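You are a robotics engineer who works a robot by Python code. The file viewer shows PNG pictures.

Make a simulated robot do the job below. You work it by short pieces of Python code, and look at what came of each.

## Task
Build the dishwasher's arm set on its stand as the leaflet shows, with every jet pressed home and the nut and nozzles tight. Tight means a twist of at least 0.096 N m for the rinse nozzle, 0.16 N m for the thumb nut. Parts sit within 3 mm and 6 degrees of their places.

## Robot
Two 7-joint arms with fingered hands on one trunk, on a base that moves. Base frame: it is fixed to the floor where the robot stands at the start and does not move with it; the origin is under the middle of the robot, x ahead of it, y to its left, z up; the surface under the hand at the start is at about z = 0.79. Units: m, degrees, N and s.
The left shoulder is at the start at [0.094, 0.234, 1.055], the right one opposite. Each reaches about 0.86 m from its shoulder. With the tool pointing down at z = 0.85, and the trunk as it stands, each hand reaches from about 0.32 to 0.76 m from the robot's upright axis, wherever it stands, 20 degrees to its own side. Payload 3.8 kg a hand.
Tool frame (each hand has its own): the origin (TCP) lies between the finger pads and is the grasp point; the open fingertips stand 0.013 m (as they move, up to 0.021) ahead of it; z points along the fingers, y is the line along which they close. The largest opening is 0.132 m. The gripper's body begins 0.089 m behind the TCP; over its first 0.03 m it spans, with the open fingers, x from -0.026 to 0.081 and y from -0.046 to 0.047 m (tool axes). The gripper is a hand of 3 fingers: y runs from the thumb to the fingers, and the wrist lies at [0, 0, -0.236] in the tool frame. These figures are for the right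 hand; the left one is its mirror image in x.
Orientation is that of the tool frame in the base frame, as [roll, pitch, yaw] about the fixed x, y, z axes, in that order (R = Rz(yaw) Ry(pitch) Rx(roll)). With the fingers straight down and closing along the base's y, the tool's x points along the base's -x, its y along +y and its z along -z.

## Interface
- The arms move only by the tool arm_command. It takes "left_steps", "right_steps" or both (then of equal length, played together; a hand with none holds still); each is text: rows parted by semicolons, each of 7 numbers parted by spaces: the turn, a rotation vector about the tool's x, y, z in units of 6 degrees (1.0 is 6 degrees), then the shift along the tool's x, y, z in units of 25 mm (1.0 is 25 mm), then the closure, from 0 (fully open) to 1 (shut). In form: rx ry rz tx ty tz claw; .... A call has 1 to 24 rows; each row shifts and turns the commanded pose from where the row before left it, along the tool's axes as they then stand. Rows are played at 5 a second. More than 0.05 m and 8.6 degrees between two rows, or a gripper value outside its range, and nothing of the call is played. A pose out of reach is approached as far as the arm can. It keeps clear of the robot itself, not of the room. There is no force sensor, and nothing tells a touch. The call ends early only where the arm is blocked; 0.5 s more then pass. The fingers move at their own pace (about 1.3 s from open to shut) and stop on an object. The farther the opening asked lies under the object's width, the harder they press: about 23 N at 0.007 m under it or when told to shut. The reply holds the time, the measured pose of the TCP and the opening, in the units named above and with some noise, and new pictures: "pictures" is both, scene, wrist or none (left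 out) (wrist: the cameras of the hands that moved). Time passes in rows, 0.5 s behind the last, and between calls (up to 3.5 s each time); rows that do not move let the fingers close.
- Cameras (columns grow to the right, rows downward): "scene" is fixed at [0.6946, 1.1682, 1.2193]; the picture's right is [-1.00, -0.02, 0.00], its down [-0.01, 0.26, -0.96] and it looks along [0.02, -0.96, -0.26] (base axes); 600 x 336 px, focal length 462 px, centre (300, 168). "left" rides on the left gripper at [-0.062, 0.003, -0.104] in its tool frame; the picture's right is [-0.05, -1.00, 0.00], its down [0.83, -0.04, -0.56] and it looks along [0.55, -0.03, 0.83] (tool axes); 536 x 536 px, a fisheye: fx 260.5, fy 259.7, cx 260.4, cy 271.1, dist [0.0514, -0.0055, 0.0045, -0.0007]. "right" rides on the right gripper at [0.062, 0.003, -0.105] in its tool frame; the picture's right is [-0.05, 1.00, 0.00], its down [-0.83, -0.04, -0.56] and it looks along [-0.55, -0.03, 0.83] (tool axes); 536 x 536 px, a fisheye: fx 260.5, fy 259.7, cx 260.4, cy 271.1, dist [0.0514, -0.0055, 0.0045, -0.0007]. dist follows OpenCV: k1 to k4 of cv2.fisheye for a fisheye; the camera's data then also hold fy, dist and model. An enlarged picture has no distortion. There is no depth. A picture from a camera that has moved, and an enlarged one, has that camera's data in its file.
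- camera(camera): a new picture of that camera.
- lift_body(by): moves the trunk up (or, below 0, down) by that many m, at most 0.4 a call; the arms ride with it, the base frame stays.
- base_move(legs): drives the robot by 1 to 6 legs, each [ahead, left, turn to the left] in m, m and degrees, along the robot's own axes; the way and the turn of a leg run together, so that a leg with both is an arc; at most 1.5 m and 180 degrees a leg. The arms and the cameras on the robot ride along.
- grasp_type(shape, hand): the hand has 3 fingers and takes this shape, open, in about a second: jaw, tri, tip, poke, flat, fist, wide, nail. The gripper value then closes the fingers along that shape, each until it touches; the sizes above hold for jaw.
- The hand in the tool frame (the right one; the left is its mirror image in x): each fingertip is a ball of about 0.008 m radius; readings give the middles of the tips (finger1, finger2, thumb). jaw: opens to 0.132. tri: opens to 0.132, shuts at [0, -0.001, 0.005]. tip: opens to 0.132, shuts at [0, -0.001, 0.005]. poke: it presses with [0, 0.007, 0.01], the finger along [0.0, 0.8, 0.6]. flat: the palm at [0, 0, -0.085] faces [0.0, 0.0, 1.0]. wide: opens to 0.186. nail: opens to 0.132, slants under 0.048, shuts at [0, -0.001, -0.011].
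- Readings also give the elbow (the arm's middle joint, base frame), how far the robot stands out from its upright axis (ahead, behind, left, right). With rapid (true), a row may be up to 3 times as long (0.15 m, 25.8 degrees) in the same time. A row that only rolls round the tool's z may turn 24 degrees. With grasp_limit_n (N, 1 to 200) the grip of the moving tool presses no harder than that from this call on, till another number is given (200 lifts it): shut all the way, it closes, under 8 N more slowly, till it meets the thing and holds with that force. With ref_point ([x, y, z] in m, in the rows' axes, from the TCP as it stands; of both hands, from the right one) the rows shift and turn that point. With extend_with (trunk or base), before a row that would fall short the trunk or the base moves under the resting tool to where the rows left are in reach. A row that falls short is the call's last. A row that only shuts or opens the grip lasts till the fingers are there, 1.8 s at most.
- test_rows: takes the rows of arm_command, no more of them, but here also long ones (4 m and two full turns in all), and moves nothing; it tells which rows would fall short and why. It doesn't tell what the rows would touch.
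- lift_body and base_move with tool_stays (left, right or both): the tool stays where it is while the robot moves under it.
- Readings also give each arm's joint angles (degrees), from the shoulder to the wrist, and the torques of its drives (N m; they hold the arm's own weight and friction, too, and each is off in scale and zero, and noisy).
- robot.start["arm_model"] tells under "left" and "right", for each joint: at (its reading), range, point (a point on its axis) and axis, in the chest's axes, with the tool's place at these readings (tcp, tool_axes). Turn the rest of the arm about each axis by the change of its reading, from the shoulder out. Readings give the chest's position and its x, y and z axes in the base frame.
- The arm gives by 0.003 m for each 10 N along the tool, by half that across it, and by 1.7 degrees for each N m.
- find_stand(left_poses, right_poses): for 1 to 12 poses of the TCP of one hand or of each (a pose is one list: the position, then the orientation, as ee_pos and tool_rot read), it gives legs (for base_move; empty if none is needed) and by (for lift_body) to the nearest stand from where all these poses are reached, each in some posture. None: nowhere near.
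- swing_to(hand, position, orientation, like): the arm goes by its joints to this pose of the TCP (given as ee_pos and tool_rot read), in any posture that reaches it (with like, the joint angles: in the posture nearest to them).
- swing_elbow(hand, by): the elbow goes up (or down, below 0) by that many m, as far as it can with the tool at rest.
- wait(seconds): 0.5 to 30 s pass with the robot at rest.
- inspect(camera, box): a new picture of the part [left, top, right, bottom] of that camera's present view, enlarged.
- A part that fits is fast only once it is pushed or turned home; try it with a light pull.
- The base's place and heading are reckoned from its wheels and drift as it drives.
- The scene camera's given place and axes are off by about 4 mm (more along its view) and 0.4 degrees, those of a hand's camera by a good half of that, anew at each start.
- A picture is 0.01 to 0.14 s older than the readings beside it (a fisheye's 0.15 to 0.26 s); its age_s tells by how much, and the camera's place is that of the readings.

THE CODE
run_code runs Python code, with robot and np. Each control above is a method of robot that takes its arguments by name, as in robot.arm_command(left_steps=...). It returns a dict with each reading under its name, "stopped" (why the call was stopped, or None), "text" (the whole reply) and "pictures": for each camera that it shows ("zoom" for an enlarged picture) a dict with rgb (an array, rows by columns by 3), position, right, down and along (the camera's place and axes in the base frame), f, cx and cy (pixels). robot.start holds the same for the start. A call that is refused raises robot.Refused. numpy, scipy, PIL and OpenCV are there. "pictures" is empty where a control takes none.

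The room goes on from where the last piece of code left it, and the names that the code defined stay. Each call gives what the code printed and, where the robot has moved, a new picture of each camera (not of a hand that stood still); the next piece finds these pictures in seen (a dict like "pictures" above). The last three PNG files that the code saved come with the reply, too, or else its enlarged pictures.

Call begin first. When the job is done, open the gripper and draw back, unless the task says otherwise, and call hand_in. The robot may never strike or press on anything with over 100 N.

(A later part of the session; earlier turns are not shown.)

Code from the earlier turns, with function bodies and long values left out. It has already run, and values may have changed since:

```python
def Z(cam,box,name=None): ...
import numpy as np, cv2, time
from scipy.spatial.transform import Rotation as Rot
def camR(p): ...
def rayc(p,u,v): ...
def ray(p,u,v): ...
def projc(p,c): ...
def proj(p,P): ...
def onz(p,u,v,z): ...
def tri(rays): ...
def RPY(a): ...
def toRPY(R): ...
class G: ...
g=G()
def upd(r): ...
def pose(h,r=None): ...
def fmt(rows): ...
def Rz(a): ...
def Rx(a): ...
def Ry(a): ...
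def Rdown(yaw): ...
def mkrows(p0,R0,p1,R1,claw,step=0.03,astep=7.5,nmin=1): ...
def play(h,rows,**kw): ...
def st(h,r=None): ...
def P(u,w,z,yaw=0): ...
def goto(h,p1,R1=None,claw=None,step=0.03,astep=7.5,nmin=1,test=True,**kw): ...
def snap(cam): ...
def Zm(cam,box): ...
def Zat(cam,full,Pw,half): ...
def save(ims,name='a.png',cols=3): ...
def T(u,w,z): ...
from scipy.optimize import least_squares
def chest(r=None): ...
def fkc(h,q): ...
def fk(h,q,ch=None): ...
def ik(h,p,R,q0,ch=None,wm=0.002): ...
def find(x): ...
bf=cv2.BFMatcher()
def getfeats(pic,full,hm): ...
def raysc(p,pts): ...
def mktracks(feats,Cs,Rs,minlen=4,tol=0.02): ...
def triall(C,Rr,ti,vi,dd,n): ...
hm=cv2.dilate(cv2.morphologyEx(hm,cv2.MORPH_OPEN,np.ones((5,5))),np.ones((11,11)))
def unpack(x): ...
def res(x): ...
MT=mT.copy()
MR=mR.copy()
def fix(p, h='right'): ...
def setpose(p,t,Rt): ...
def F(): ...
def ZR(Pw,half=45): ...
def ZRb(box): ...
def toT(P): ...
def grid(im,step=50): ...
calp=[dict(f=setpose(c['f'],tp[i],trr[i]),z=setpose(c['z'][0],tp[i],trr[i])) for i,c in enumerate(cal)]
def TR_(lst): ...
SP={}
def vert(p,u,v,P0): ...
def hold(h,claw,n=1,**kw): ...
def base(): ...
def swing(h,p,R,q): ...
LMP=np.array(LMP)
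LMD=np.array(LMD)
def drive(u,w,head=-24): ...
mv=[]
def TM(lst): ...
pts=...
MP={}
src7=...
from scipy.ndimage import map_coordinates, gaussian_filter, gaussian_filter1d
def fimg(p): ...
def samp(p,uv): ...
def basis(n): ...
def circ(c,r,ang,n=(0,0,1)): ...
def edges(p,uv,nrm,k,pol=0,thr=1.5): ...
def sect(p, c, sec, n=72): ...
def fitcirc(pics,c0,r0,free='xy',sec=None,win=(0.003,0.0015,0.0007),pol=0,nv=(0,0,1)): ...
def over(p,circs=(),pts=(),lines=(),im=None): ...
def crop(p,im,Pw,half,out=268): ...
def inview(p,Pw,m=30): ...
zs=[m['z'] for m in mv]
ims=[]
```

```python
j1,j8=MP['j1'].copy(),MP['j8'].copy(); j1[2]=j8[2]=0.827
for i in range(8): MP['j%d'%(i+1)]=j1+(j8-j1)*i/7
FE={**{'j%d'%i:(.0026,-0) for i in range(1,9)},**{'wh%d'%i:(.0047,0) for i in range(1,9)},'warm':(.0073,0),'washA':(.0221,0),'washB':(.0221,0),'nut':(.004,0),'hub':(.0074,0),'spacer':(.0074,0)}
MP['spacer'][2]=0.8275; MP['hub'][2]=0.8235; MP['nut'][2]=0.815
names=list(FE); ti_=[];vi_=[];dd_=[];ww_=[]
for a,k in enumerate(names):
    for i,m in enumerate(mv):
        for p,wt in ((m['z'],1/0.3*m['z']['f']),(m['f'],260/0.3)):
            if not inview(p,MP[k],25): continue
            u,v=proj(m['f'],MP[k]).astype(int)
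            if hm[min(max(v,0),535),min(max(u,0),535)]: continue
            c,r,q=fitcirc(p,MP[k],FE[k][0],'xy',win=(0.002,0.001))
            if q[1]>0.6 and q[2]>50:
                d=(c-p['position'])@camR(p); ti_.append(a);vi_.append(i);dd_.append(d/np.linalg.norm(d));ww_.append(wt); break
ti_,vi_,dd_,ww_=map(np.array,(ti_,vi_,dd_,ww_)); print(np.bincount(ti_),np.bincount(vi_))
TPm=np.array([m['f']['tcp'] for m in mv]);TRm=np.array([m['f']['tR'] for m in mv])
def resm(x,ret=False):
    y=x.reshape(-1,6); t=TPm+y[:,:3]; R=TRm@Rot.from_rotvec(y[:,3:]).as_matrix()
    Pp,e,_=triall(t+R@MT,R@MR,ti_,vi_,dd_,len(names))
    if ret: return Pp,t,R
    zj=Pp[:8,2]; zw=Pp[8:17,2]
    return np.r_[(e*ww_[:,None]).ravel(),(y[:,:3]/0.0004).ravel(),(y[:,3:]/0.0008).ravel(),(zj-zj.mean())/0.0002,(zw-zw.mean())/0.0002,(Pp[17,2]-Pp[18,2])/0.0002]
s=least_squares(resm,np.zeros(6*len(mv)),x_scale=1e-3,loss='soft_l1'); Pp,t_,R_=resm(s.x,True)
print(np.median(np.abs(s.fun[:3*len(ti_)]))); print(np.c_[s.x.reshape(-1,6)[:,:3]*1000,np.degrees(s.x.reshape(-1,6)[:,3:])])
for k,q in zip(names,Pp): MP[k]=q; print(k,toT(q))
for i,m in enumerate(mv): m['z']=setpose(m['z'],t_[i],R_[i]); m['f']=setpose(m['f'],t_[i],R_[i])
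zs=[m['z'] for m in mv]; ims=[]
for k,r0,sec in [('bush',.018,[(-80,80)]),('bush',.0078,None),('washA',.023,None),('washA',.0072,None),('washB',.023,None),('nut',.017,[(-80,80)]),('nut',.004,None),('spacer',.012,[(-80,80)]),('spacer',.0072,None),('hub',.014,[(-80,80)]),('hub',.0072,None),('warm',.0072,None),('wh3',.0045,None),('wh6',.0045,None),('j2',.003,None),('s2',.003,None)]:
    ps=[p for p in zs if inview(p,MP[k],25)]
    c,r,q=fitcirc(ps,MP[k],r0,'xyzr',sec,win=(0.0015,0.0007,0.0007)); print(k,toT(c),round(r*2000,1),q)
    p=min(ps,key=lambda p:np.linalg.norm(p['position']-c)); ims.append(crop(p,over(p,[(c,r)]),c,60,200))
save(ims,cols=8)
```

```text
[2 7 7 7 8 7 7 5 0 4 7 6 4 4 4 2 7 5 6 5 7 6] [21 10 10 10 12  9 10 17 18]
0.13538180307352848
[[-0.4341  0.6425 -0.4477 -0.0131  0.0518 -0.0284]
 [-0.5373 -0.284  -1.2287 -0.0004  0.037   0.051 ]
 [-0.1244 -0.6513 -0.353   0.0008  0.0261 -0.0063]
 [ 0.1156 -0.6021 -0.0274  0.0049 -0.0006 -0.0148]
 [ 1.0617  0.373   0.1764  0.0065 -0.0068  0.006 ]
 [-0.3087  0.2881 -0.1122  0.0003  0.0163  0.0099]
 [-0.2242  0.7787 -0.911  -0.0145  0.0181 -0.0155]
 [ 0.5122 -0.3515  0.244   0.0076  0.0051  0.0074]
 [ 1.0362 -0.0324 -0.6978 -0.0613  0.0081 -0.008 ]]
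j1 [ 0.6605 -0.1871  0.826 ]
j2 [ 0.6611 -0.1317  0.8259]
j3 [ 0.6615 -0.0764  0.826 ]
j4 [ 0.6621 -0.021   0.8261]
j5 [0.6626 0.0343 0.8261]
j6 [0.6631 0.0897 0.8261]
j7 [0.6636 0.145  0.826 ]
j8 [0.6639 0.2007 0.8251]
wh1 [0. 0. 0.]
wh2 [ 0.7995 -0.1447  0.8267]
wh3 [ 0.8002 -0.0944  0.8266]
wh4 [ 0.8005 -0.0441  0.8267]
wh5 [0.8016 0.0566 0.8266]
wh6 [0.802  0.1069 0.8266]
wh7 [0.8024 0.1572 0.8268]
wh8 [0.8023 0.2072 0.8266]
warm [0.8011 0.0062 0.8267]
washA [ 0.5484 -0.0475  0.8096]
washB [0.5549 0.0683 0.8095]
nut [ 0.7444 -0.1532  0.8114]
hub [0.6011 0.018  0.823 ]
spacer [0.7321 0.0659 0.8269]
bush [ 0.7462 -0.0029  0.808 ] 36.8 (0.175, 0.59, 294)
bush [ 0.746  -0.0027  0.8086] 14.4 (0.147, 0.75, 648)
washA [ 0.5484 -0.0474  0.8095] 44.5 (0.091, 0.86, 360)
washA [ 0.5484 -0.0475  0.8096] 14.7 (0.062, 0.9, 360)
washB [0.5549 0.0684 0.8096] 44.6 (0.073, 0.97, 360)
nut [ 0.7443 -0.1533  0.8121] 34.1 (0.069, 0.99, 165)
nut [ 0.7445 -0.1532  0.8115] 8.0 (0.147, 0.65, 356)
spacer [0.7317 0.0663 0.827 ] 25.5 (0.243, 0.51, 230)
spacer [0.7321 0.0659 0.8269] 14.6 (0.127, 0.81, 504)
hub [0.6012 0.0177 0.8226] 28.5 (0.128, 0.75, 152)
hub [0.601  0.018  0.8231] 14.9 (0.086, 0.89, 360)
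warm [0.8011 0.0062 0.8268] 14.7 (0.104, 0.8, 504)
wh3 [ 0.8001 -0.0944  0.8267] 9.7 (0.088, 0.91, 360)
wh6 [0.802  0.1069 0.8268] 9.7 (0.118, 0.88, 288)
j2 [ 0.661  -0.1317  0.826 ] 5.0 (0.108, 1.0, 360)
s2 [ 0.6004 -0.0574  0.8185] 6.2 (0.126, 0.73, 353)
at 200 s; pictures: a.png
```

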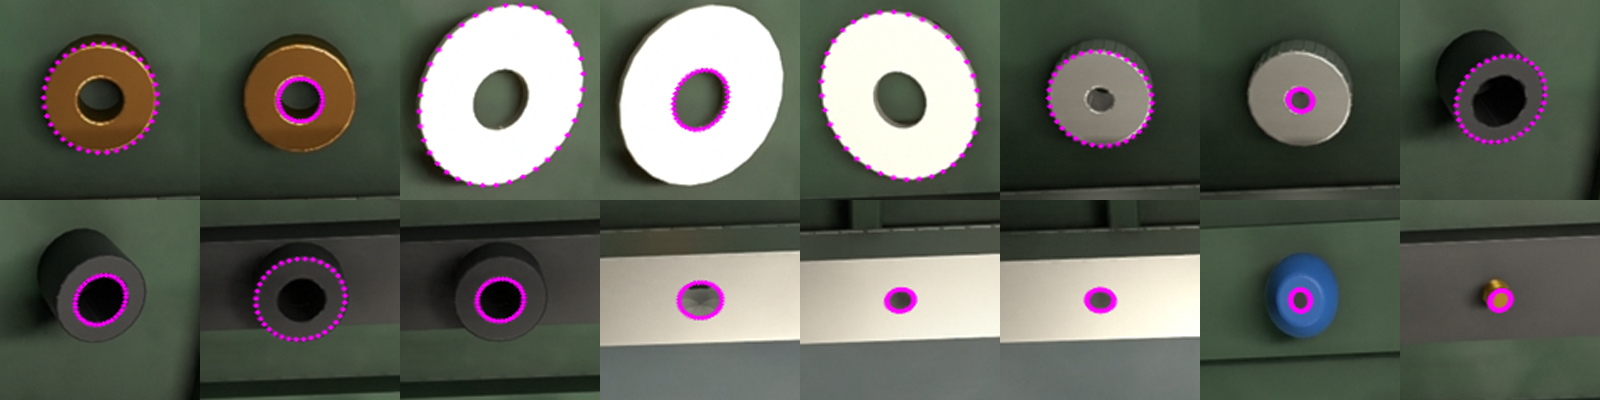

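```python
src8=r'''
H='right'
def resync():
    g.cp,g.cR=pose(H)
def rest(t=0.5): return upd(robot.wait(seconds=t))
def go(p=None,R=None,claw=None,step=0.03,astep=7.5,nmin=1,test=True,**kw):
    p=g.cp if p is None else np.array(p,float); R=g.cR if R is None else R
    claw=g.claw[H] if claw is None else claw
    rows=mkrows(g.cp,g.cR,p,R,claw,step,astep,nmin)
    if test and (np.linalg.norm(p-g.cp)>0.01 or len(rows)>2):
        t=robot.test_rows(right_steps=fmt(rows if len(rows)<=24 else mkrows(g.cp,g.cR,p,R,claw,1,1000,24)))['text']
        if not t.startswith('every row is in reach'): raise RuntimeError('REACH '+t)
    r=play(H,rows,**kw)
    if r['stopped']: resync(); raise RuntimeError('stopped '+str(r['stopped']))
    g.cp,g.cR=p.copy(),R.copy(); return r
def rel(d,**kw): return go(g.cp+np.array(d,float),**kw)
def trim(gain=0.6,t=0.6):
    # in free air: take out what is left of the pose error
    p,R=g.cp.copy(),g.cR.copy(); rest(t); f=F()
    ep=f['tcp']-p; er=np.degrees(Rot.from_matrix(f['tR']@R.T).as_rotvec())
    g.cp=p+(gain if np.linalg.norm(ep)<0.002 else 1)*ep
    if np.linalg.norm(er)>0.12: g.cR=f['tR']
    go(p,R); rest(t); return ep*1000,er
def look(t=0.5,gain=0.3):
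    # picture whose pose is my best estimate of where the hand is
    if t: rest(t)
    f=F(); g.cp=g.cp+gain*(f['tcp']-g.cp); g.full=setpose(f,g.cp if gain else f['tcp'],f['tR']); return g.full
def cl(op): return float(np.clip(1-op/0.132,0,1))
def grip(op,n=1,**kw):
    r=play(H,[[0,0,0,0,0,0,cl(op)]]*n,**kw); return r
def RT(yaw=0): return Rdown(-24+yaw)
def tool(P,f=None):
    f=f or g.full; return (np.asarray(P)-f['tcp'])@f['tR']
def world(q,f=None):
    f=f or g.full; return f['tcp']+f['tR']@np.asarray(q)
def ZS(Pw,half=28):
    return Zat('scene',robot.start['pictures']['scene'],Pw,half)
def tau(): return np.array(g.last['right_joint torques'])
def jac():
    q=np.array(g.last['right_joint angles']); p,R,_=fk(H,q); J=np.zeros((6,7))
    for i in range(7):
        qq=q.copy();qq[i]+=0.01; pp,RR,_=fk(H,qq); J[:3,i]=(pp-p)/np.radians(0.01); J[3:,i]=Rot.from_matrix(RR@R.T).as_rotvec()/np.radians(0.01)
    return J
def fz(t0):
    # upward force on the hand that best explains the change of the torques
    j=jac()[2,:4]; return float(-(j@(tau()-t0)[:4])/(j@j))
def tips(): return np.round(np.array(g.last['right_fingertips'])*1000,1).tolist()
'''
exec(src8); open('/workdir/lib8.py','w').write(src8)
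resync()
MP['bush']=T(0.7455,-0.0028,0.8098)
R=RT(-8); tgt=MP['bush']-R@[0,0.001,0]
go([tgt[0],tgt[1],0.93],R,claw=cl(0.042)); go([tgt[0],tgt[1],0.85]); print(trim()); f=look()
z=ZR(MP['bush'],60); c,r,q=fitcirc(z,MP['bush'],0.0072,'xy'); print(toT(c),q,tool(c)); c2,r2,q=fitcirc(z,c,0.018,'xyr',[(-100,100)]); print(toT(c2),r2,q)
st(H); print(tips())
save([over(z,[(c,r),(c2,r2)]),ZS(MP['bush']+[0,0,.02])])
```

```text
(array([-1.5324, -0.695 , -0.7811]), array([0.3595, 0.0232, 0.0973]))
[ 0.7455 -0.0031  0.8098] (0.286, 0.44, 63) [0.     0.0009 0.0399]
[ 0.746  -0.003   0.8098] 0.01803528863896412 (0.064, 0.98, 41)
right [0.6795, -0.3069, 0.8495] [-179.7, 0.1, 148.1] open 0.0421 q [98.8, 42.7, -91.7, 57.1, 101.6, -74.2, -48.3] tau [18.52, 5.56, 5.34, -1.17, 0.02, -0.11, 0.0]
[[11.9, 28.6, 5.3], [-11.8, 28.9, 5.1], [0.2, -31.2, 3.7]]
at 206 s; pictures: scene, right, a.png
```

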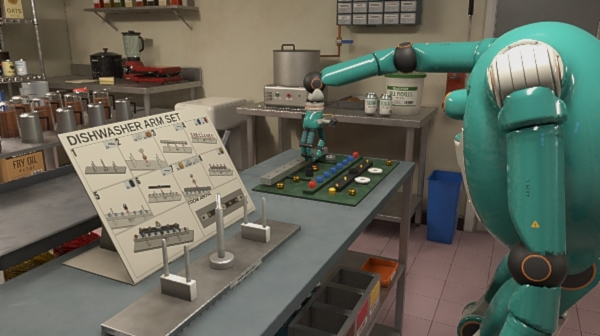

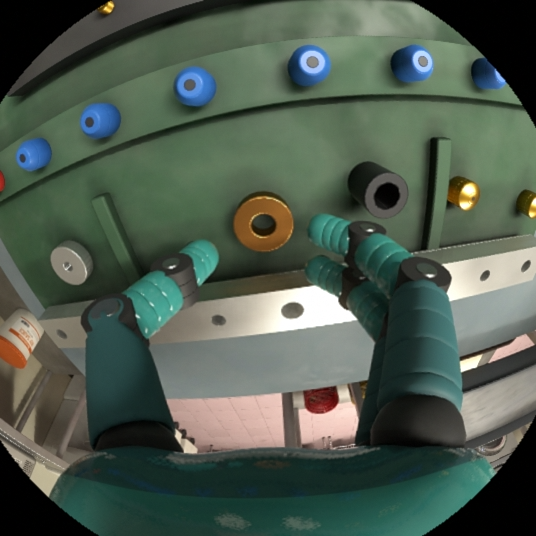

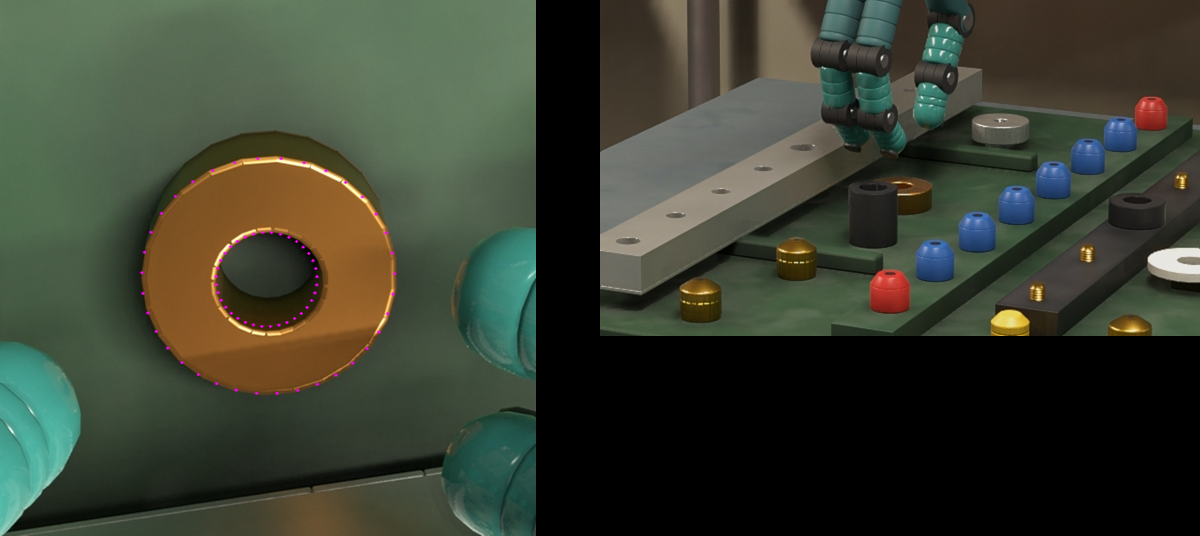

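```python
cb,_,q=fitcirc(z,c2-[0,0,0.012],0.018,'z',[(140,220)],win=(0.002,0.001)); print('bottom',cb,q)
go([g.cp[0],g.cp[1],0.822],step=0.008); rest(); t0=tau()
for zz in (0.819,0.817,0.815,0.814):
    go([g.cp[0],g.cp[1],zz]); print(zz,g.last['right_ee_pos'],round(fz(t0),1),tips())
f=look(); z=ZR(MP['bush'],90)
c2,r2,q=fitcirc(z,c2,0.018,'xyz',[(-70,70),(150,210)]); print(toT(c2),tool(c2),q)
save([over(z,[(c2,r2)]),ZS(MP['bush']+[0,0,.02])])
```

```text
bottom [ 0.6803 -0.3062  0.7974] (0.067, 1.0, 17)
0.819 [0.6792, -0.3074, 0.8188] 0.4 [[11.9, 28.6, 5.3], [-11.8, 28.9, 5.1], [0.2, -31.2, 3.7]]
0.817 [0.6799, -0.3074, 0.8163] -0.5 [[11.9, 28.6, 5.3], [-11.8, 28.9, 5.1], [0.2, -31.2, 3.7]]
0.815 [0.6808, -0.3065, 0.8154] 1.3 [[11.9, 28.6, 5.3], [-11.8, 28.9, 5.1], [0.2, -31.2, 3.7]]
0.814 [0.6797, -0.3073, 0.8134] 0.2 [[11.9, 28.6, 5.3], [-11.8, 28.9, 5.1], [0.2, -31.2, 3.7]]
[ 0.7442 -0.0031  0.8109] [0.0014 0.0005 0.0028] (0.05, 0.98, 42)
at 210 s; pictures: scene, right, a.png
```

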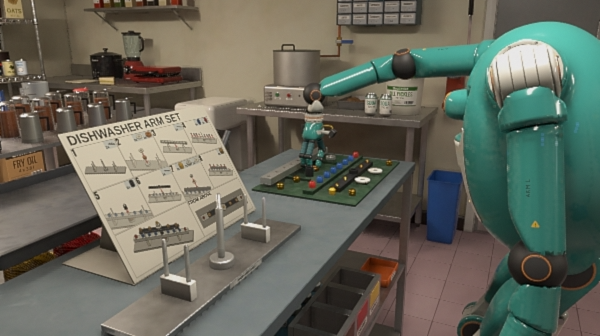

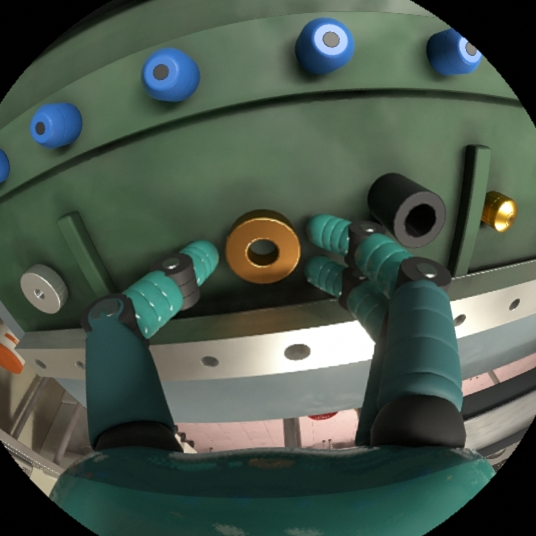

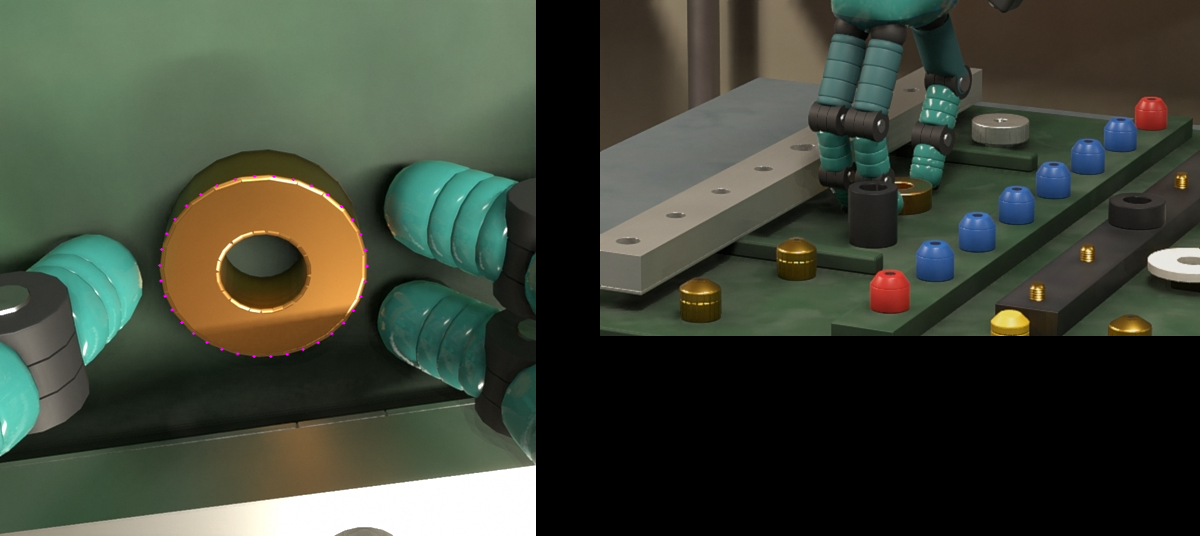

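```python
rel(g.cR@[0.0012,-0.0004,0]); rest(); t0=tau()
for k in range(4):
    rel([0,0,-0.0007]); f=look(gain=0.0001); z=ZR(MP['bush'],70)
    c2,r2,q=fitcirc(z,c2,0.018,'xyz',[(-70,70),(150,210)])
    print(round(g.cp[2],4),g.last['right_ee_pos'],round(fz(t0),1),tool(c2)*1000,tips(),tau())
    if fz(t0)>3: break
save([over(z,[(c2,r2)]),ZS(MP['bush']+[0,0,.02])])
```

```text
0.813 [0.6799, -0.3062, 0.8131] -0.0 [0.1014 0.3038 1.7042] [[11.9, 28.6, 5.3], [-11.8, 28.9, 5.1], [0.2, -31.2, 3.7]] [18.6   5.52  5.15 -1.3   0.03 -0.1   0.  ]
0.8123 [0.68, -0.3069, 0.8127] 2.5 [0.5602 0.8082 1.5968] [[11.9, 28.6, 5.3], [-11.8, 28.9, 5.1], [0.2, -31.2, 3.7]] [17.05  5.79  4.44 -0.89 -0.05 -0.23  0.01]
0.8116 [0.6801, -0.3064, 0.8131] 3.6 [0.3665 0.5643 1.5681] [[11.9, 28.8, 6.7], [-11.7, 27.6, 5.5], [0.2, -31.2, 3.7]] [16.53  5.1   4.28 -0.75  0.2  -0.25 -0.05]
at 214 s; pictures: scene, a.png
```

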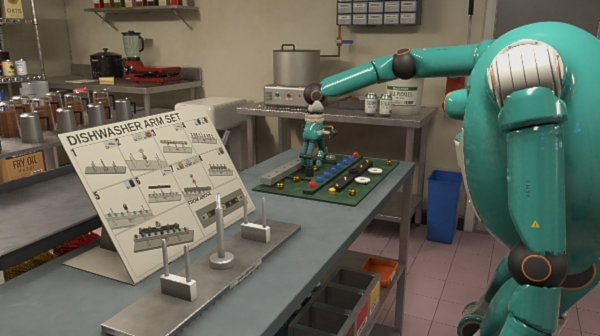

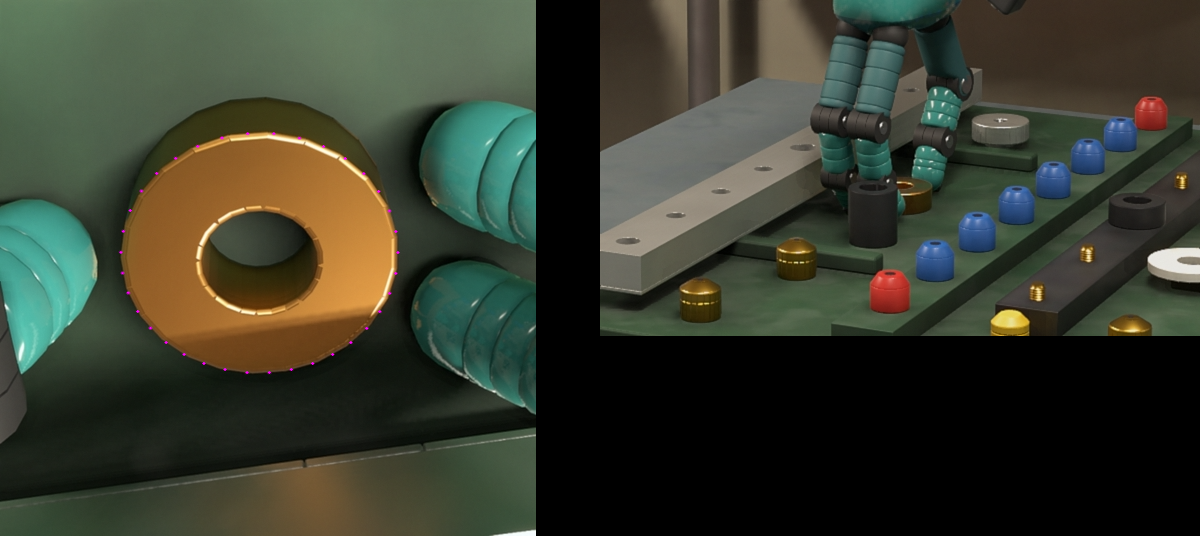

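```python
rel([0,0,0.0014]); rest()
r=grip(0.0,grasp_limit_n=12); rest(0.8); print(r['right_opening'],g.last['right_opening'],tips(),round(fz(t0),1))
f=look(gain=0.0001); z=ZR(MP['bush'],70)
c2,r2,q=fitcirc(z,c2,0.018,'xyz',[(-60,60),(150,210)]); print(tool(c2)*1000,q); a=over(z,[(c2,r2)]); ct=tool(c2)
rel([0,0,0.04],step=0.008); f=look(); z=ZR(world(ct),70)
c2,r2,q=fitcirc(z,world(ct),0.018,'xyz',[(-60,60),(150,210)]); print(tool(c2)*1000,q,g.last['right_opening'],tips())
save([a,over(z,[(c2,r2)]),ZS(MP['bush']+[0,0,.03])])
```

```text
0.0269 0.0269 [[11.8, 20.0, 5.3], [-11.2, 21.1, 5.0], [0.7, -23.0, 3.8]] -0.5
[-0.1545  1.3114  2.1392] (0.049, 0.95, 38)
[-0.7648  1.0297  3.4006] (0.065, 0.89, 38) 0.0269 [[11.8, 20.0, 5.3], [-11.2, 21.1, 5.0], [0.7, -23.0, 3.8]]
at 220 s; pictures: scene, right, a.png
```

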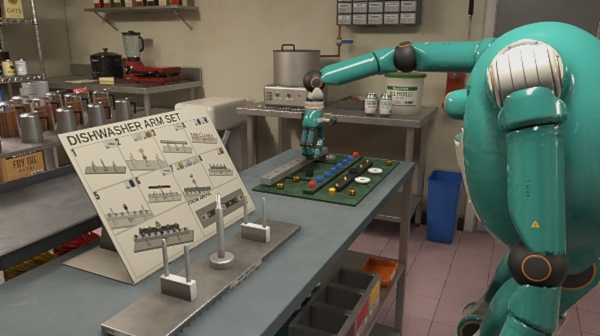

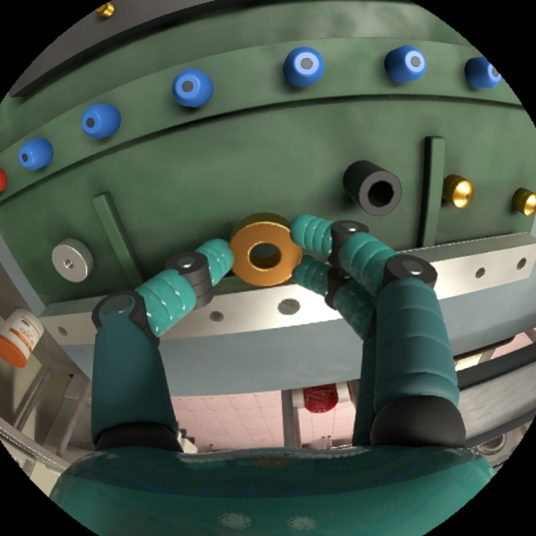

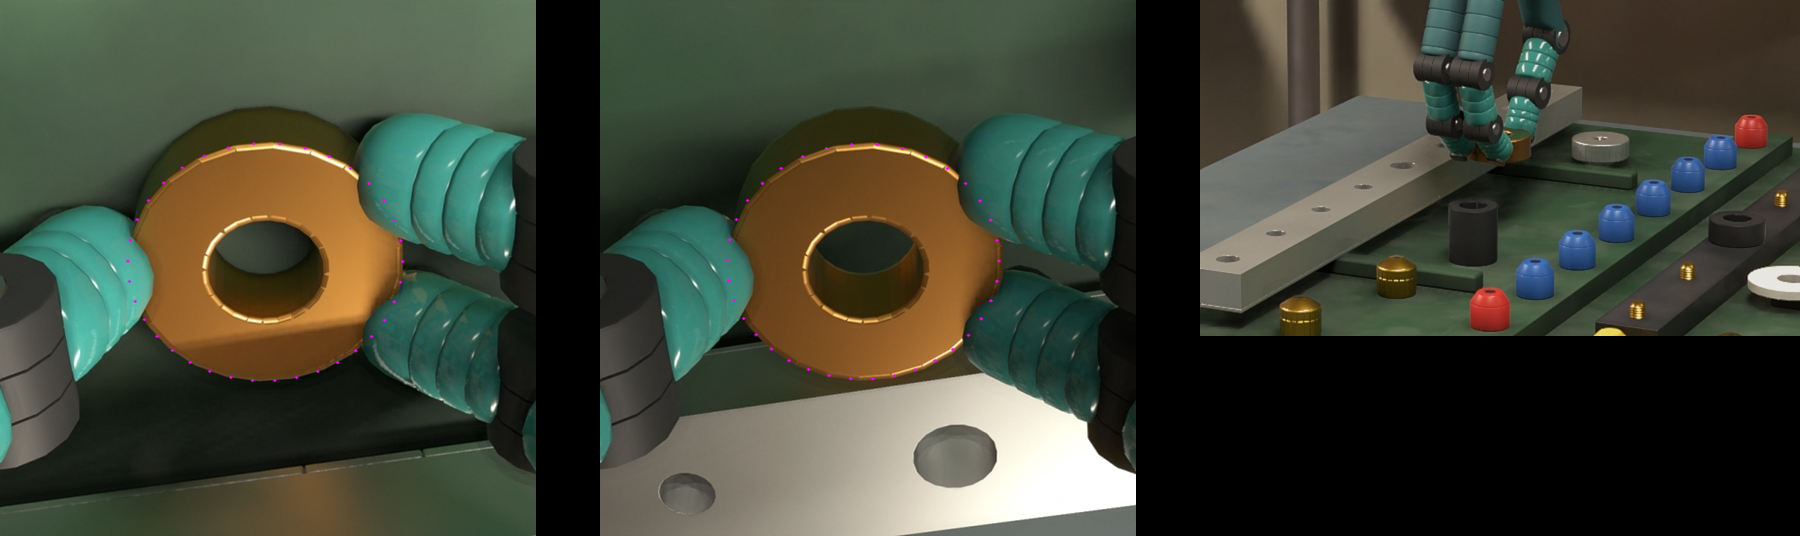

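```python
src9=r'''
def drive(u,w,head=-24):
    bp,bR=base(); d=bR.T@(T(u,w,0)-bp); h=g.last['robot x, y, heading'][2]
    r=upd(robot.base_move(legs=[[float(d[0]),float(d[1]),float(head-h)]]))
    if r['stopped']: print('STOPPED',r['stopped'])
    rest(0.8); f=F(); g.cp,g.cR=f['tcp'].copy(),f['tR'].copy(); return r
def carry(z=1.04):
    bp,bR=base(); go([g.cp[0],g.cp[1],z],step=0.025); p=bp+bR@[0.46,-0.20,z]; go(p,RT(0),step=0.025)
def locleaf(box=(150,215,380,445)):
    # stand frame -> present odometry frame, from the leaflet's features
    f=g.full; z=ZRb(box); pts,d,dirs=getfeats(z,f,np.zeros((536,536),np.uint8))
    ms=bf.knnMatch(d,LMD,k=1); ms=[m[0] for m in ms if m[0].distance<200]
    a=np.array([m.queryIdx for m in ms]);b=np.array([m.trainIdx for m in ms]); Pw=LMP[b]; dd=dirs[a]; R=camR(z); piv=SP['tip']
    def ff(x):
        Q=(Pw-piv)@Rz(x[3]).T+piv+x[:3]; c=(Q-z['position'])@R; c/=np.linalg.norm(c,axis=1)[:,None]
        return ((c-dd)[:,:2]*z['f']).ravel()
    x=np.zeros(4)
    for fs in (20,3,0.5): s=least_squares(ff,x,loss='cauchy',f_scale=fs,x_scale=[1e-3,1e-3,1e-3,0.1]); x=s.x
    n=int((np.abs(s.fun).reshape(-1,2).max(1)<1).sum()); print('leaflet',x[:3]*1000,round(x[3],2),'inliers',n,'of',len(a))
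    g.sp=piv+[x[0],x[1],0]; g.syaw=SYAW+x[3]; return x
def S(du,dw,z):
    p=g.sp+Rz(g.syaw)@[du,dw,0]; p[2]=z; return p
def RS(yaw=0): return Rdown(g.syaw+yaw)
'''
exec(src9); open('/workdir/lib9.py','w').write(src9)
d=(SP['pinLfar']+SP['pinLnear']-SP['pinRfar']-SP['pinRnear']); SYAW=np.degrees(np.arctan2(d[1],d[0]))-90; print(SYAW)
held=np.array([-0.00015,0.0013,0.0021])
carry(); drive(0.12,0.82); print(toT(base()[0]),g.last['robot x, y, heading'],toT(g.cp),g.last['right_opening'])
look(); x=locleaf()
z=ZR(S(0,0,0.93),70); save([over(z,[(S(0,0,.9457),.0037),(S(0,0,.916),.007),(S(0,0,.82),.024)])])
```

```text
-24.685050699010432
[0.115  0.8258 0.    ] [0.4409, 0.7076, -24.4] [0.5764 0.6251 1.0402] 0.0269
leaflet [ 1.7047 -0.0967 -0.1749] 0.06 inliers 145 of 220
at 231 s; pictures: scene, right, left, a.png
```

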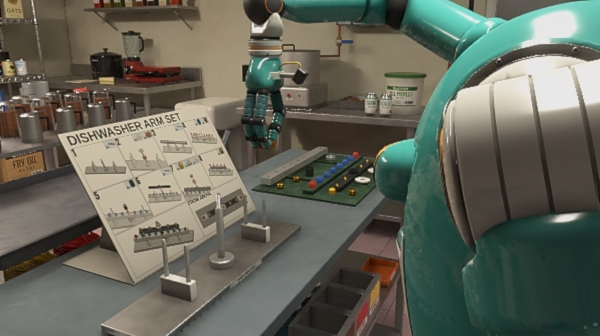

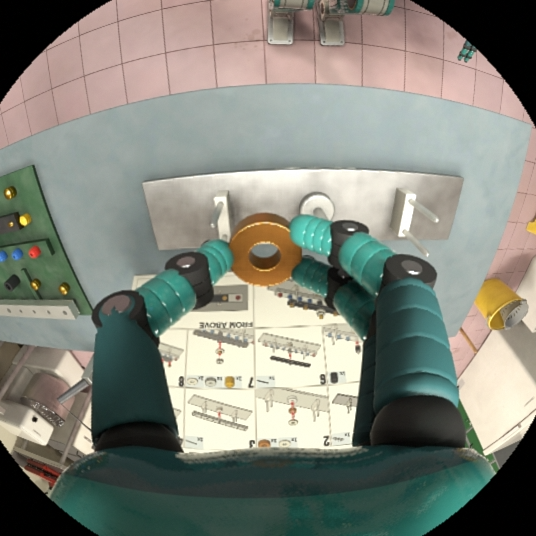

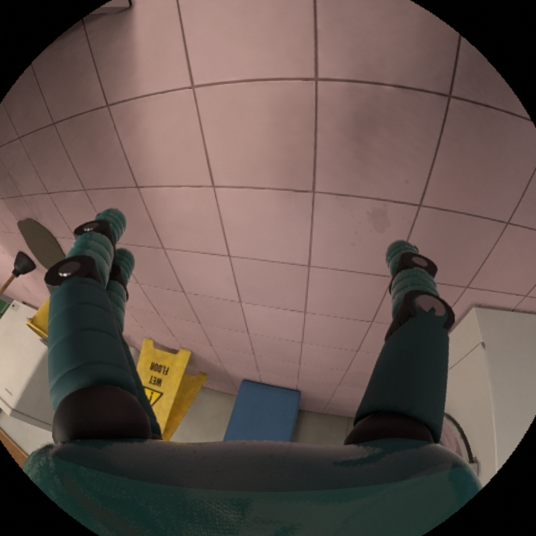

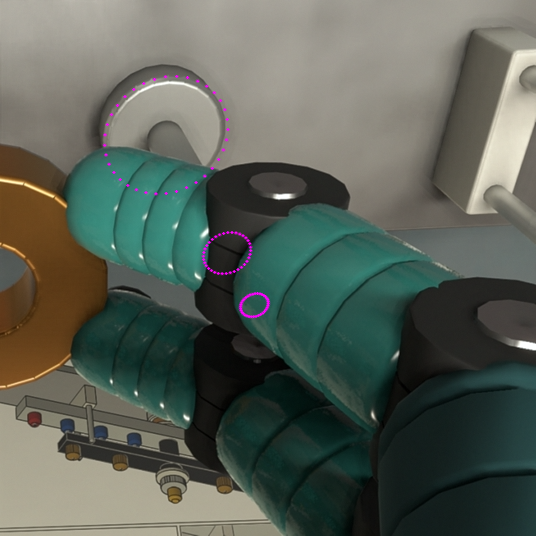

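```python
def over_(P,R,held,z): 
    p=np.array(P,float)-R@held; p[2]=z; return p
go(over_(g.sp,RS(0),held,1.0),RS(0),step=0.02); print(trim()); f=look()
x=locleaf(box=(170,270,350,450))
z=ZR(S(0,0,0.92),45); z2=ZR(S(0,0,0.83),45); s=ZS(S(0,0,0.965))
save([over(z,[(S(0,0,.9457),.0037),(S(0,0,.916),.007)]),over(z2,[(S(0,0,.817),.022)]),s])
```

```text
(array([-0.0687, -0.4038,  0.1709]), array([-0.3533, -0.0765, -0.0948]))
leaflet [1.3875 0.0946 0.0789] -0.01 inliers 74 of 141
at 234 s; pictures: scene, right, a.png
```

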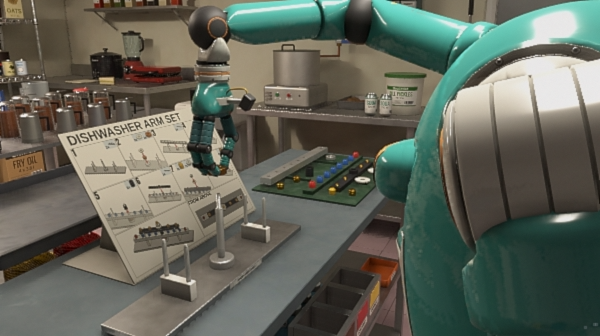

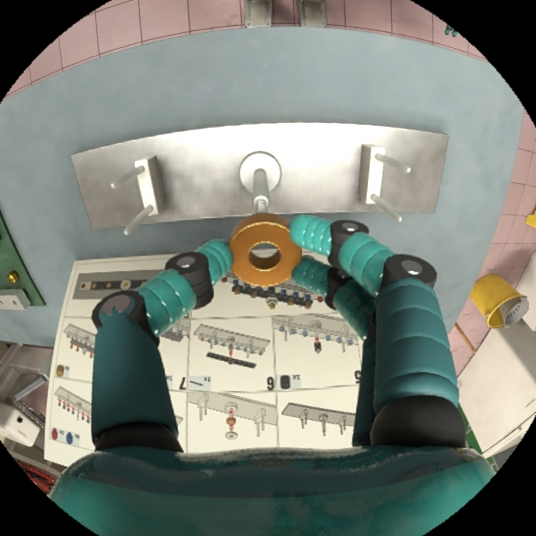

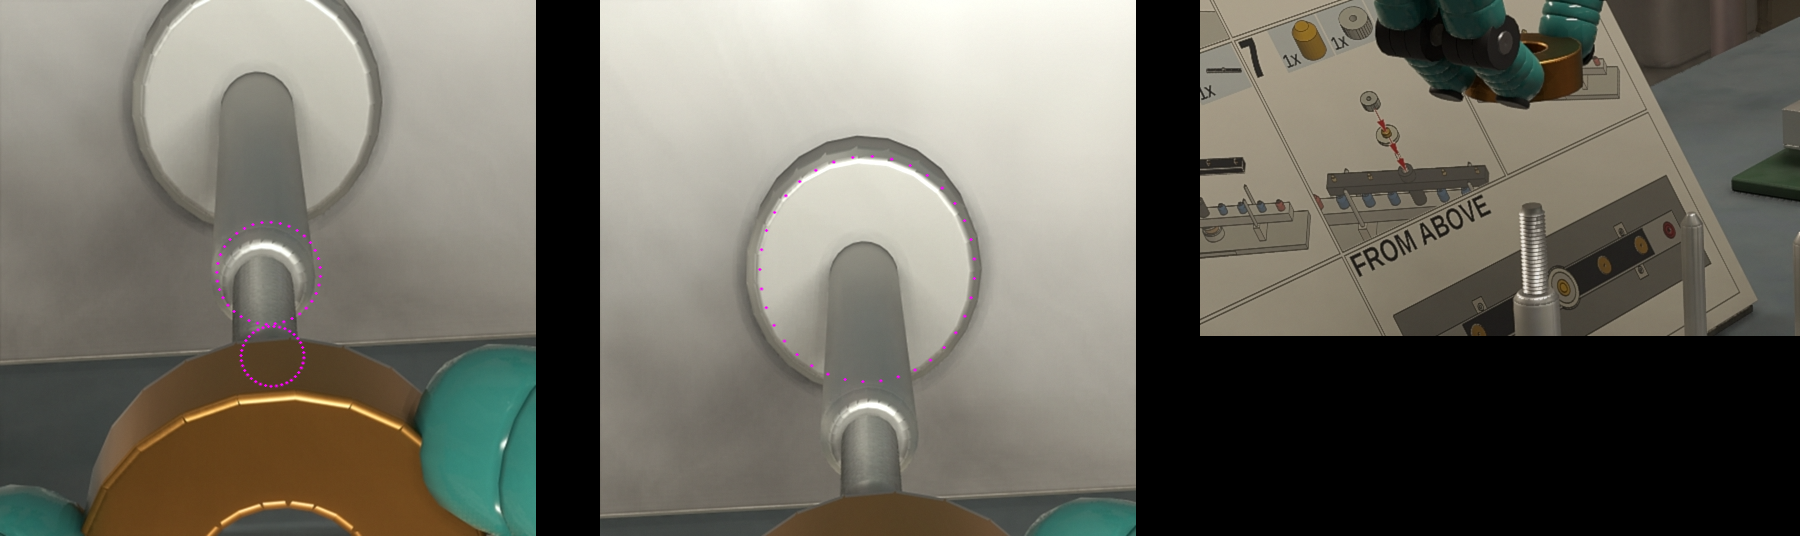

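```python
src10=r'''
def silh(p,xy,r,zs):
    d=np.asarray(xy)-p['position'][:2]; D=np.linalg.norm(d); a0=np.arctan2(d[1],d[0]); b=np.arccos(-r/D)
    return [np.c_[np.tile(np.asarray(xy)+r*np.array([np.cos(a0+s*b),np.sin(a0+s*b)]),(len(zs),1)),zs] for s in (1,-1)]
def fitcyl(pics,xy,r0,z0,z1,free='xy',win=(0.002,0.001),n=25,pol=0):
    if isinstance(pics,dict): pics=[pics]
    x=np.r_[xy[:2],r0].astype(float); xs=x.copy(); idx=['xyr'.index(k) for k in free.replace('b','xy')]; zs=np.linspace(z0,z1,n)
    for wv in win:
        obs=[]
        for p in pics:
            if np.linalg.norm(x[:2]-p['position'][:2])<2.5*x[2]: continue
            mid=proj(p,np.c_[np.tile(x[:2],(n,1)),zs])
            for sg,L in zip((1,-1),silh(p,x[:2],x[2],zs)):
                uv=proj(p,L); t=proj(p,L+[0,0,1e-4])-uv; nr=np.c_[t[:,1],-t[:,0]]; nr/=np.linalg.norm(nr,axis=1)[:,None]; nr*=np.sign(((uv-mid)*nr).sum(1))[:,None]
                e,ok=edges(p,uv,nr,max(2.5,wv*p['f']/np.linalg.norm(L.mean(0)-p['position'])),pol)
                if ok.any():
                    d=(raysc(p,e[ok])@camR(p).T)[:,:2]; obs.append((p,sg,d/np.linalg.norm(d,axis=1)[:,None]))
        def f(y):
            xx=x.copy();xx[idx]=y;out=[]
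            for p,sg,d in obs:
                c=xx[:2]-p['position'][:2]; out.append(((c[0]*d[:,1]-c[1]*d[:,0])*sg-xx[2])*1000)
            if 'b' in free:
                c=xs[:2]-pics[0]['position'][:2]; out.append([(xx[:2]-xs[:2])@c/np.linalg.norm(c)*1e5])
            return np.concatenate(out)
        s=least_squares(f,x[idx],loss='cauchy',f_scale=max(0.1,wv*200),x_scale=1e-3); x[idx]=s.x
    return x[:2],x[2],(round(float(np.median(np.abs(s.fun))),3),round(float((np.abs(s.fun)<0.25).mean()),2),len(s.fun))
def cyl_lines(p,xy,r,z0,z1): return [(L[0],L[1]) for L in silh(p,xy[:2],r,np.array([z0,z1]))]
'''
exec(src10); open('/workdir/lib10.py','w').write(src10)
def vis(c,P):
    u,v=proj(c['f'],P).astype(int); return 10<u<526 and 10<v<526 and not hm[v,u]
def pick_(P): 
    out=[]
    for c in calp:
        if vis(c,P) and vis(c,P+[0,0,.02]) and vis(c,P-[0,0,.02]): out.append(c['z'] if inview(c['z'],P,20) else c['f'])
    return out
P0=SP['tip'].copy(); P0[2]=0.87
ps=pick_(P0); print(len(ps))
xy,r,q=fitcyl(ps,P0,0.007,0.85,0.908,'xyr'); print('shaft',xy,r*2000,q,(xy-SP['tip'][:2])*1000)
xy2,r2,q=fitcyl(ps,xy,0.0037,0.922,0.942,'xyr'); print('thread',xy2,r2*2000,q)
c,r3,q=fitcirc(pick_(np.r_[xy,0.945]),np.r_[xy,0.9457],0.0033,'xyzr',win=(0.0015,0.001)); print('tip',c,r3*2000,q)
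c,r3,q=fitcirc(ps,np.r_[xy,0.803],0.024,'xyzr',[(110,250)],win=(0.002,0.001)); print('boss foot',c,r3*2000,q)
for k in ('pinRfar','pinRnear','pinLfar','pinLnear'):
    P1=SP[k]-[0,0,0.03]; a,b,q=fitcyl(pick_(P1),P1,0.0043,0.85,0.89,'xyr'); print(k,Rz(-SYAW)[:2,:2]@(a-xy)*1000,b*2000,q)
SH_xy,SH_r=xy,r
for pic in (z,z2):
    a,b,q=fitcyl(pic,g.sp,r,0.845,0.905,'xy'); print('now shaft',tool(np.r_[a,0.9])*1000,q)
c,r4,q=fitcirc(z2,S(0,0,0.803),r3,'xy',[(110,250)]); print('now boss foot',tool(c)*1000,q)
print('by leaflet',tool(g.sp+np.r_[xy-SP['tip'][:2],0])*1000)
```

```text
22
shaft [0.867  0.3771] 13.879574379339388 (0.12, 0.74, 1068) [-0.3453 -0.4624]
thread [0.8673 0.3764] 6.762853955483715 (0.314, 0.42, 1022)
tip [0.8668 0.3768 0.9477] 7.651175124426082 (0.372, 0.37, 1334)
boss foot [0.8692 0.3773 0.8044] 51.68153174767369 (0.275, 0.46, 606)
pinRfar [  22.8635 -125.0295] 7.79079838483366 (0.136, 0.71, 1142)
pinRnear [ -22.8186 -125.0458] 7.68773900348661 (0.083, 0.84, 1188)
pinLfar [ 22.862  125.3307] 8.267363642839266 (0.171, 0.66, 550)
pinLnear [-22.8306 124.7554] 8.203639872511797 (0.147, 0.66, 620)
now shaft [  0.3308   0.2376 100.2669] (0.012, 1.0, 50)
now shaft [  0.3669   0.2385 100.2669] (0.011, 0.96, 50)
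now boss foot [ -2.1924  -0.0367 197.2665] (0.123, 0.77, 26)
by leaflet [ 0.1514  0.6284 54.5993]
at 234 s; pictures: none, as the robot has not moved
```

```python
def spindle(z0=0.845,z1=0.905,show=None):
    z=ZR(S(0,0,(z0+z1)/2),45); a,b,q=fitcyl(z,g.sp,0.00694,z0,z1,'xy'); 
    if q[1]>0.8: g.sp[:2]=a
    else: print('poor spindle fit',q)
    return z,q
spindle()
go(over_(g.sp,RS(0),held,0.975),step=0.008); look(); z,q=spindle(0.83,0.89); print(q,tool(S(0,0,g.cp[2]))*1000)
go(over_(g.sp,RS(0),held,0.965),step=0.005); rest(); t0=tau(); s1=ZS(S(0,0,0.95))
for zz in (0.960,0.955,0.950,0.948):
    go([g.cp[0],g.cp[1],zz]); print(zz,round(fz(t0),1),end='; ')
look(); z,q=spindle(0.825,0.86); print(q,tool(S(0,0,g.cp[2]))*1000)
z2=ZR(world(held),60)
save([over(z,lines=cyl_lines(z,g.sp,.00694,.825,.86)),over(z2,[(S(0,0,.9457),.004),(world(held),.0072)]),s1])
```

```text
(0.027, 0.92, 49) [-0.1894  2.186   0.0105]
0.96 1.4; 0.955 0.9; 0.95 1.6; 0.948 1.6; (0.05, 0.88, 48) [0.6985 0.0756 0.0006]
at 240 s; pictures: scene, right, a.png
```

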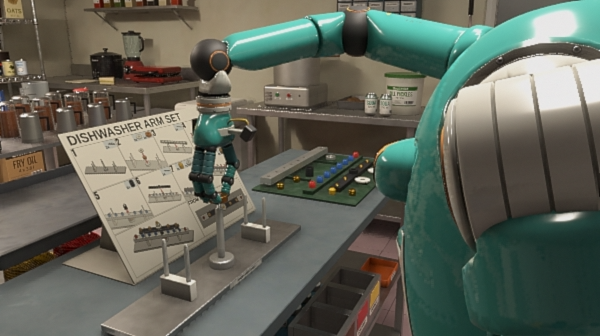

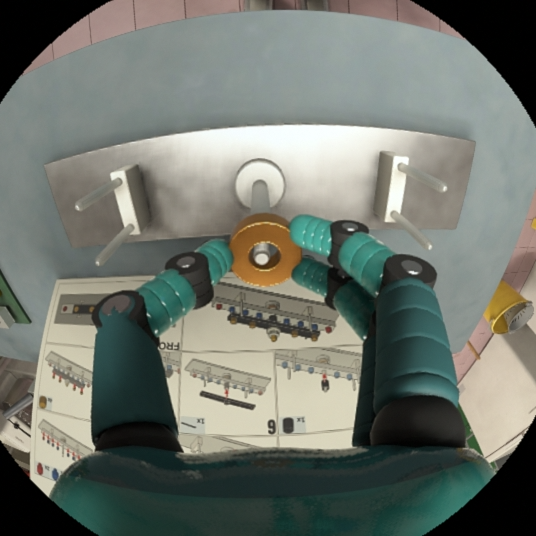

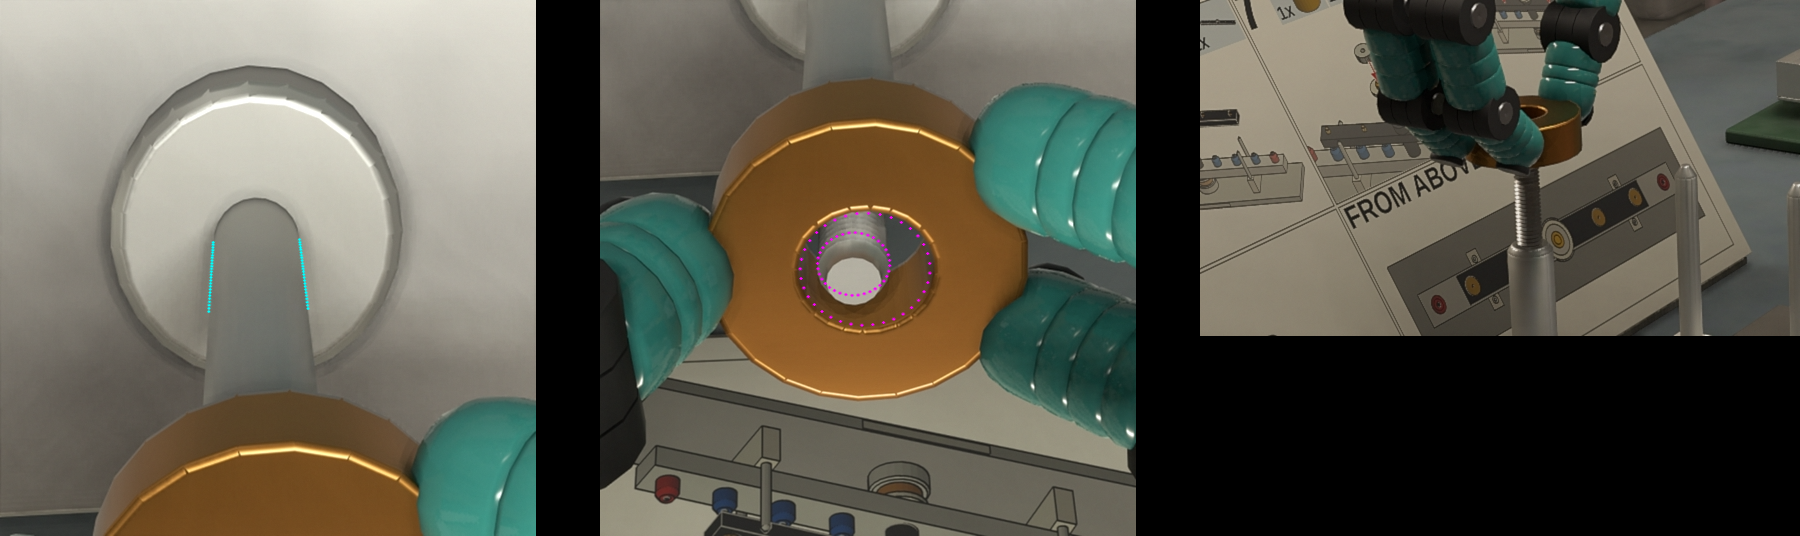

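```python
c,r,q=fitcirc(z2,S(0,0,0.949),0.003,'zr',win=(0.001,0.0005)); print('tip',c,r,q)
c,r,q=fitcirc(z,S(0,0,0.818),0.00694,'z',[(110,250)],win=(0.002,0.001)); print('boss top',c,q)
def servo(meas,tol=0.00025,n=4,v=True):
    # meas() gives the xy shift (base frame) that is still needed
    for i in range(n):
        look(0.5,0.15); d=meas()
        if v: print('  off',np.round(g.cR.T@np.r_[d[:2],0]*1000,2)[:2],end='')
        if np.linalg.norm(d[:2])<tol: break
        rel([d[0],d[1],0])
    if v: print()
    return d
def m_sp(z0=0.825,z1=0.86):
    def m():
        g.z,q=spindle(z0,z1); return (g.sp-world(held))[:2]
    return m
servo(m_sp())
rel([0,0,0.938-g.cp[2]],step=0.004); servo(m_sp(0.825,0.85))
z2=ZR(world(held),70); save([over(z2,[(S(0,0,.949),.003),(world(held),.0072)]),ZS(S(0,0,0.93))])
```

```text
tip [0.8675 0.3768 0.9494] 0.002966524312210701 (0.025, 1.0, 72)
boss top [0.8675 0.3768 0.8229] (0.018, 1.0, 29)
poor spindle fit (0.064, 0.78, 45)
  off [ 0.95 -1.29]  off [ 5.71 -0.21]poor spindle fit (0.061, 0.79, 43)
  off [ 0.22 -0.02]
poor spindle fit (0.132, 0.71, 45)
  off [0.46 0.05]poor spindle fit (0.098, 0.77, 44)
  off [0.27 0.07]poor spindle fit (0.145, 0.7, 46)
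  off [0.26 0.05]poor spindle fit (0.122, 0.76, 45)
  off [0.26 0.05]
at 247 s; pictures: scene, right, a.png
```

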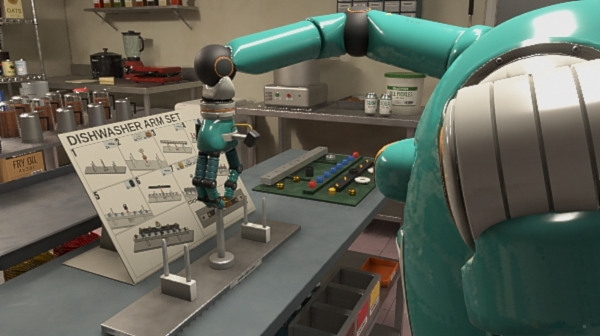

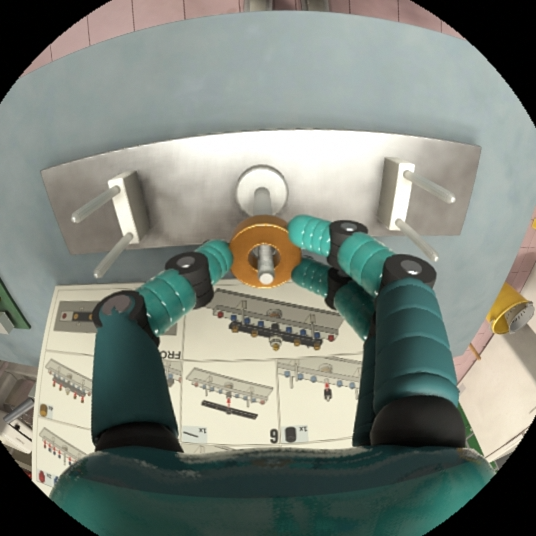

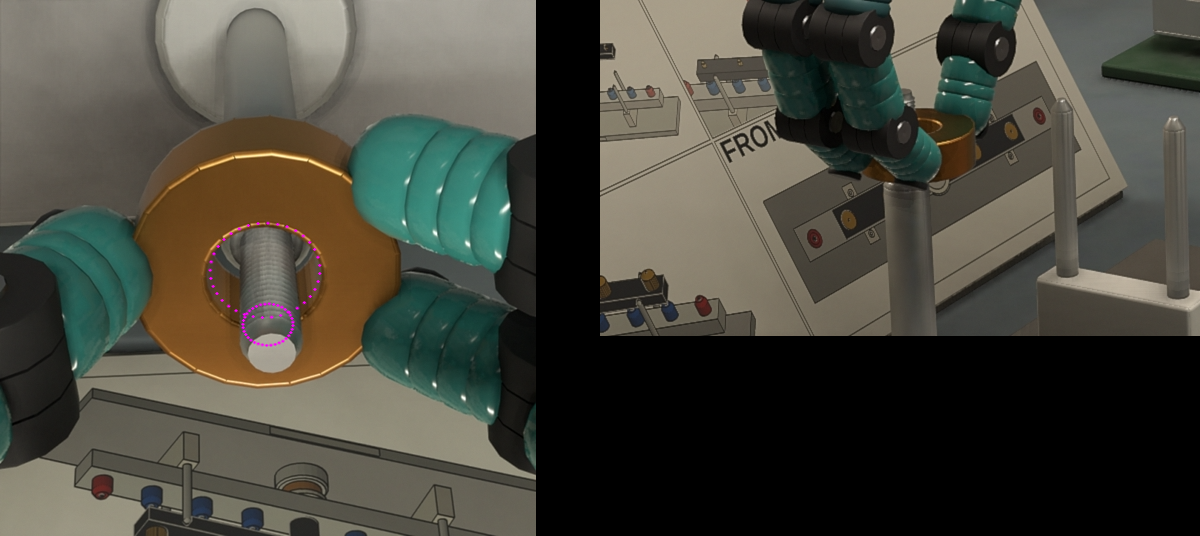

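```python
rel(g.cR@[-0.0060,0,0]); look(); x=locleaf(box=(170,280,350,460))
SHOFF=np.r_[SH_xy-SP['tip'][:2],0]; g.sp=g.sp+SHOFF
print('by leaflet',tool(S(0,0,g.cp[2]))*1000)
z2=ZR(world(held),70)
c,r,q=fitcirc(z2,S(0,0,0.9494),0.00297,'xy',win=(0.002,0.001,0.0005)); print('tip',tool(c)*1000,q)
cb,rb,q=fitcirc(z2,world(held),0.018,'xy',[(-60,60),(150,210)],win=(0.001,0.0007)); print('bush',tool(cb)*1000,q,g.last['right_opening'],tips())
save([over(z2,[(c,r),(cb,rb)]),ZS(S(0,0,0.93))])
```

```text
leaflet [ 2.1621 -0.757   0.2089] -0.02 inliers 63 of 107
by leaflet [-2.1197  1.7456  0.0074]
tip [ -1.5722   1.6695 -11.3284] (0.013, 1.0, 72)
bush [-0.2501  1.192   2.0996] (0.22, 0.51, 37) 0.0269 [[12.5, 18.6, 5.1], [-11.2, 21.1, 5.0], [-0.2, -23.1, 3.9]]
at 248 s; pictures: scene, right, a.png
```

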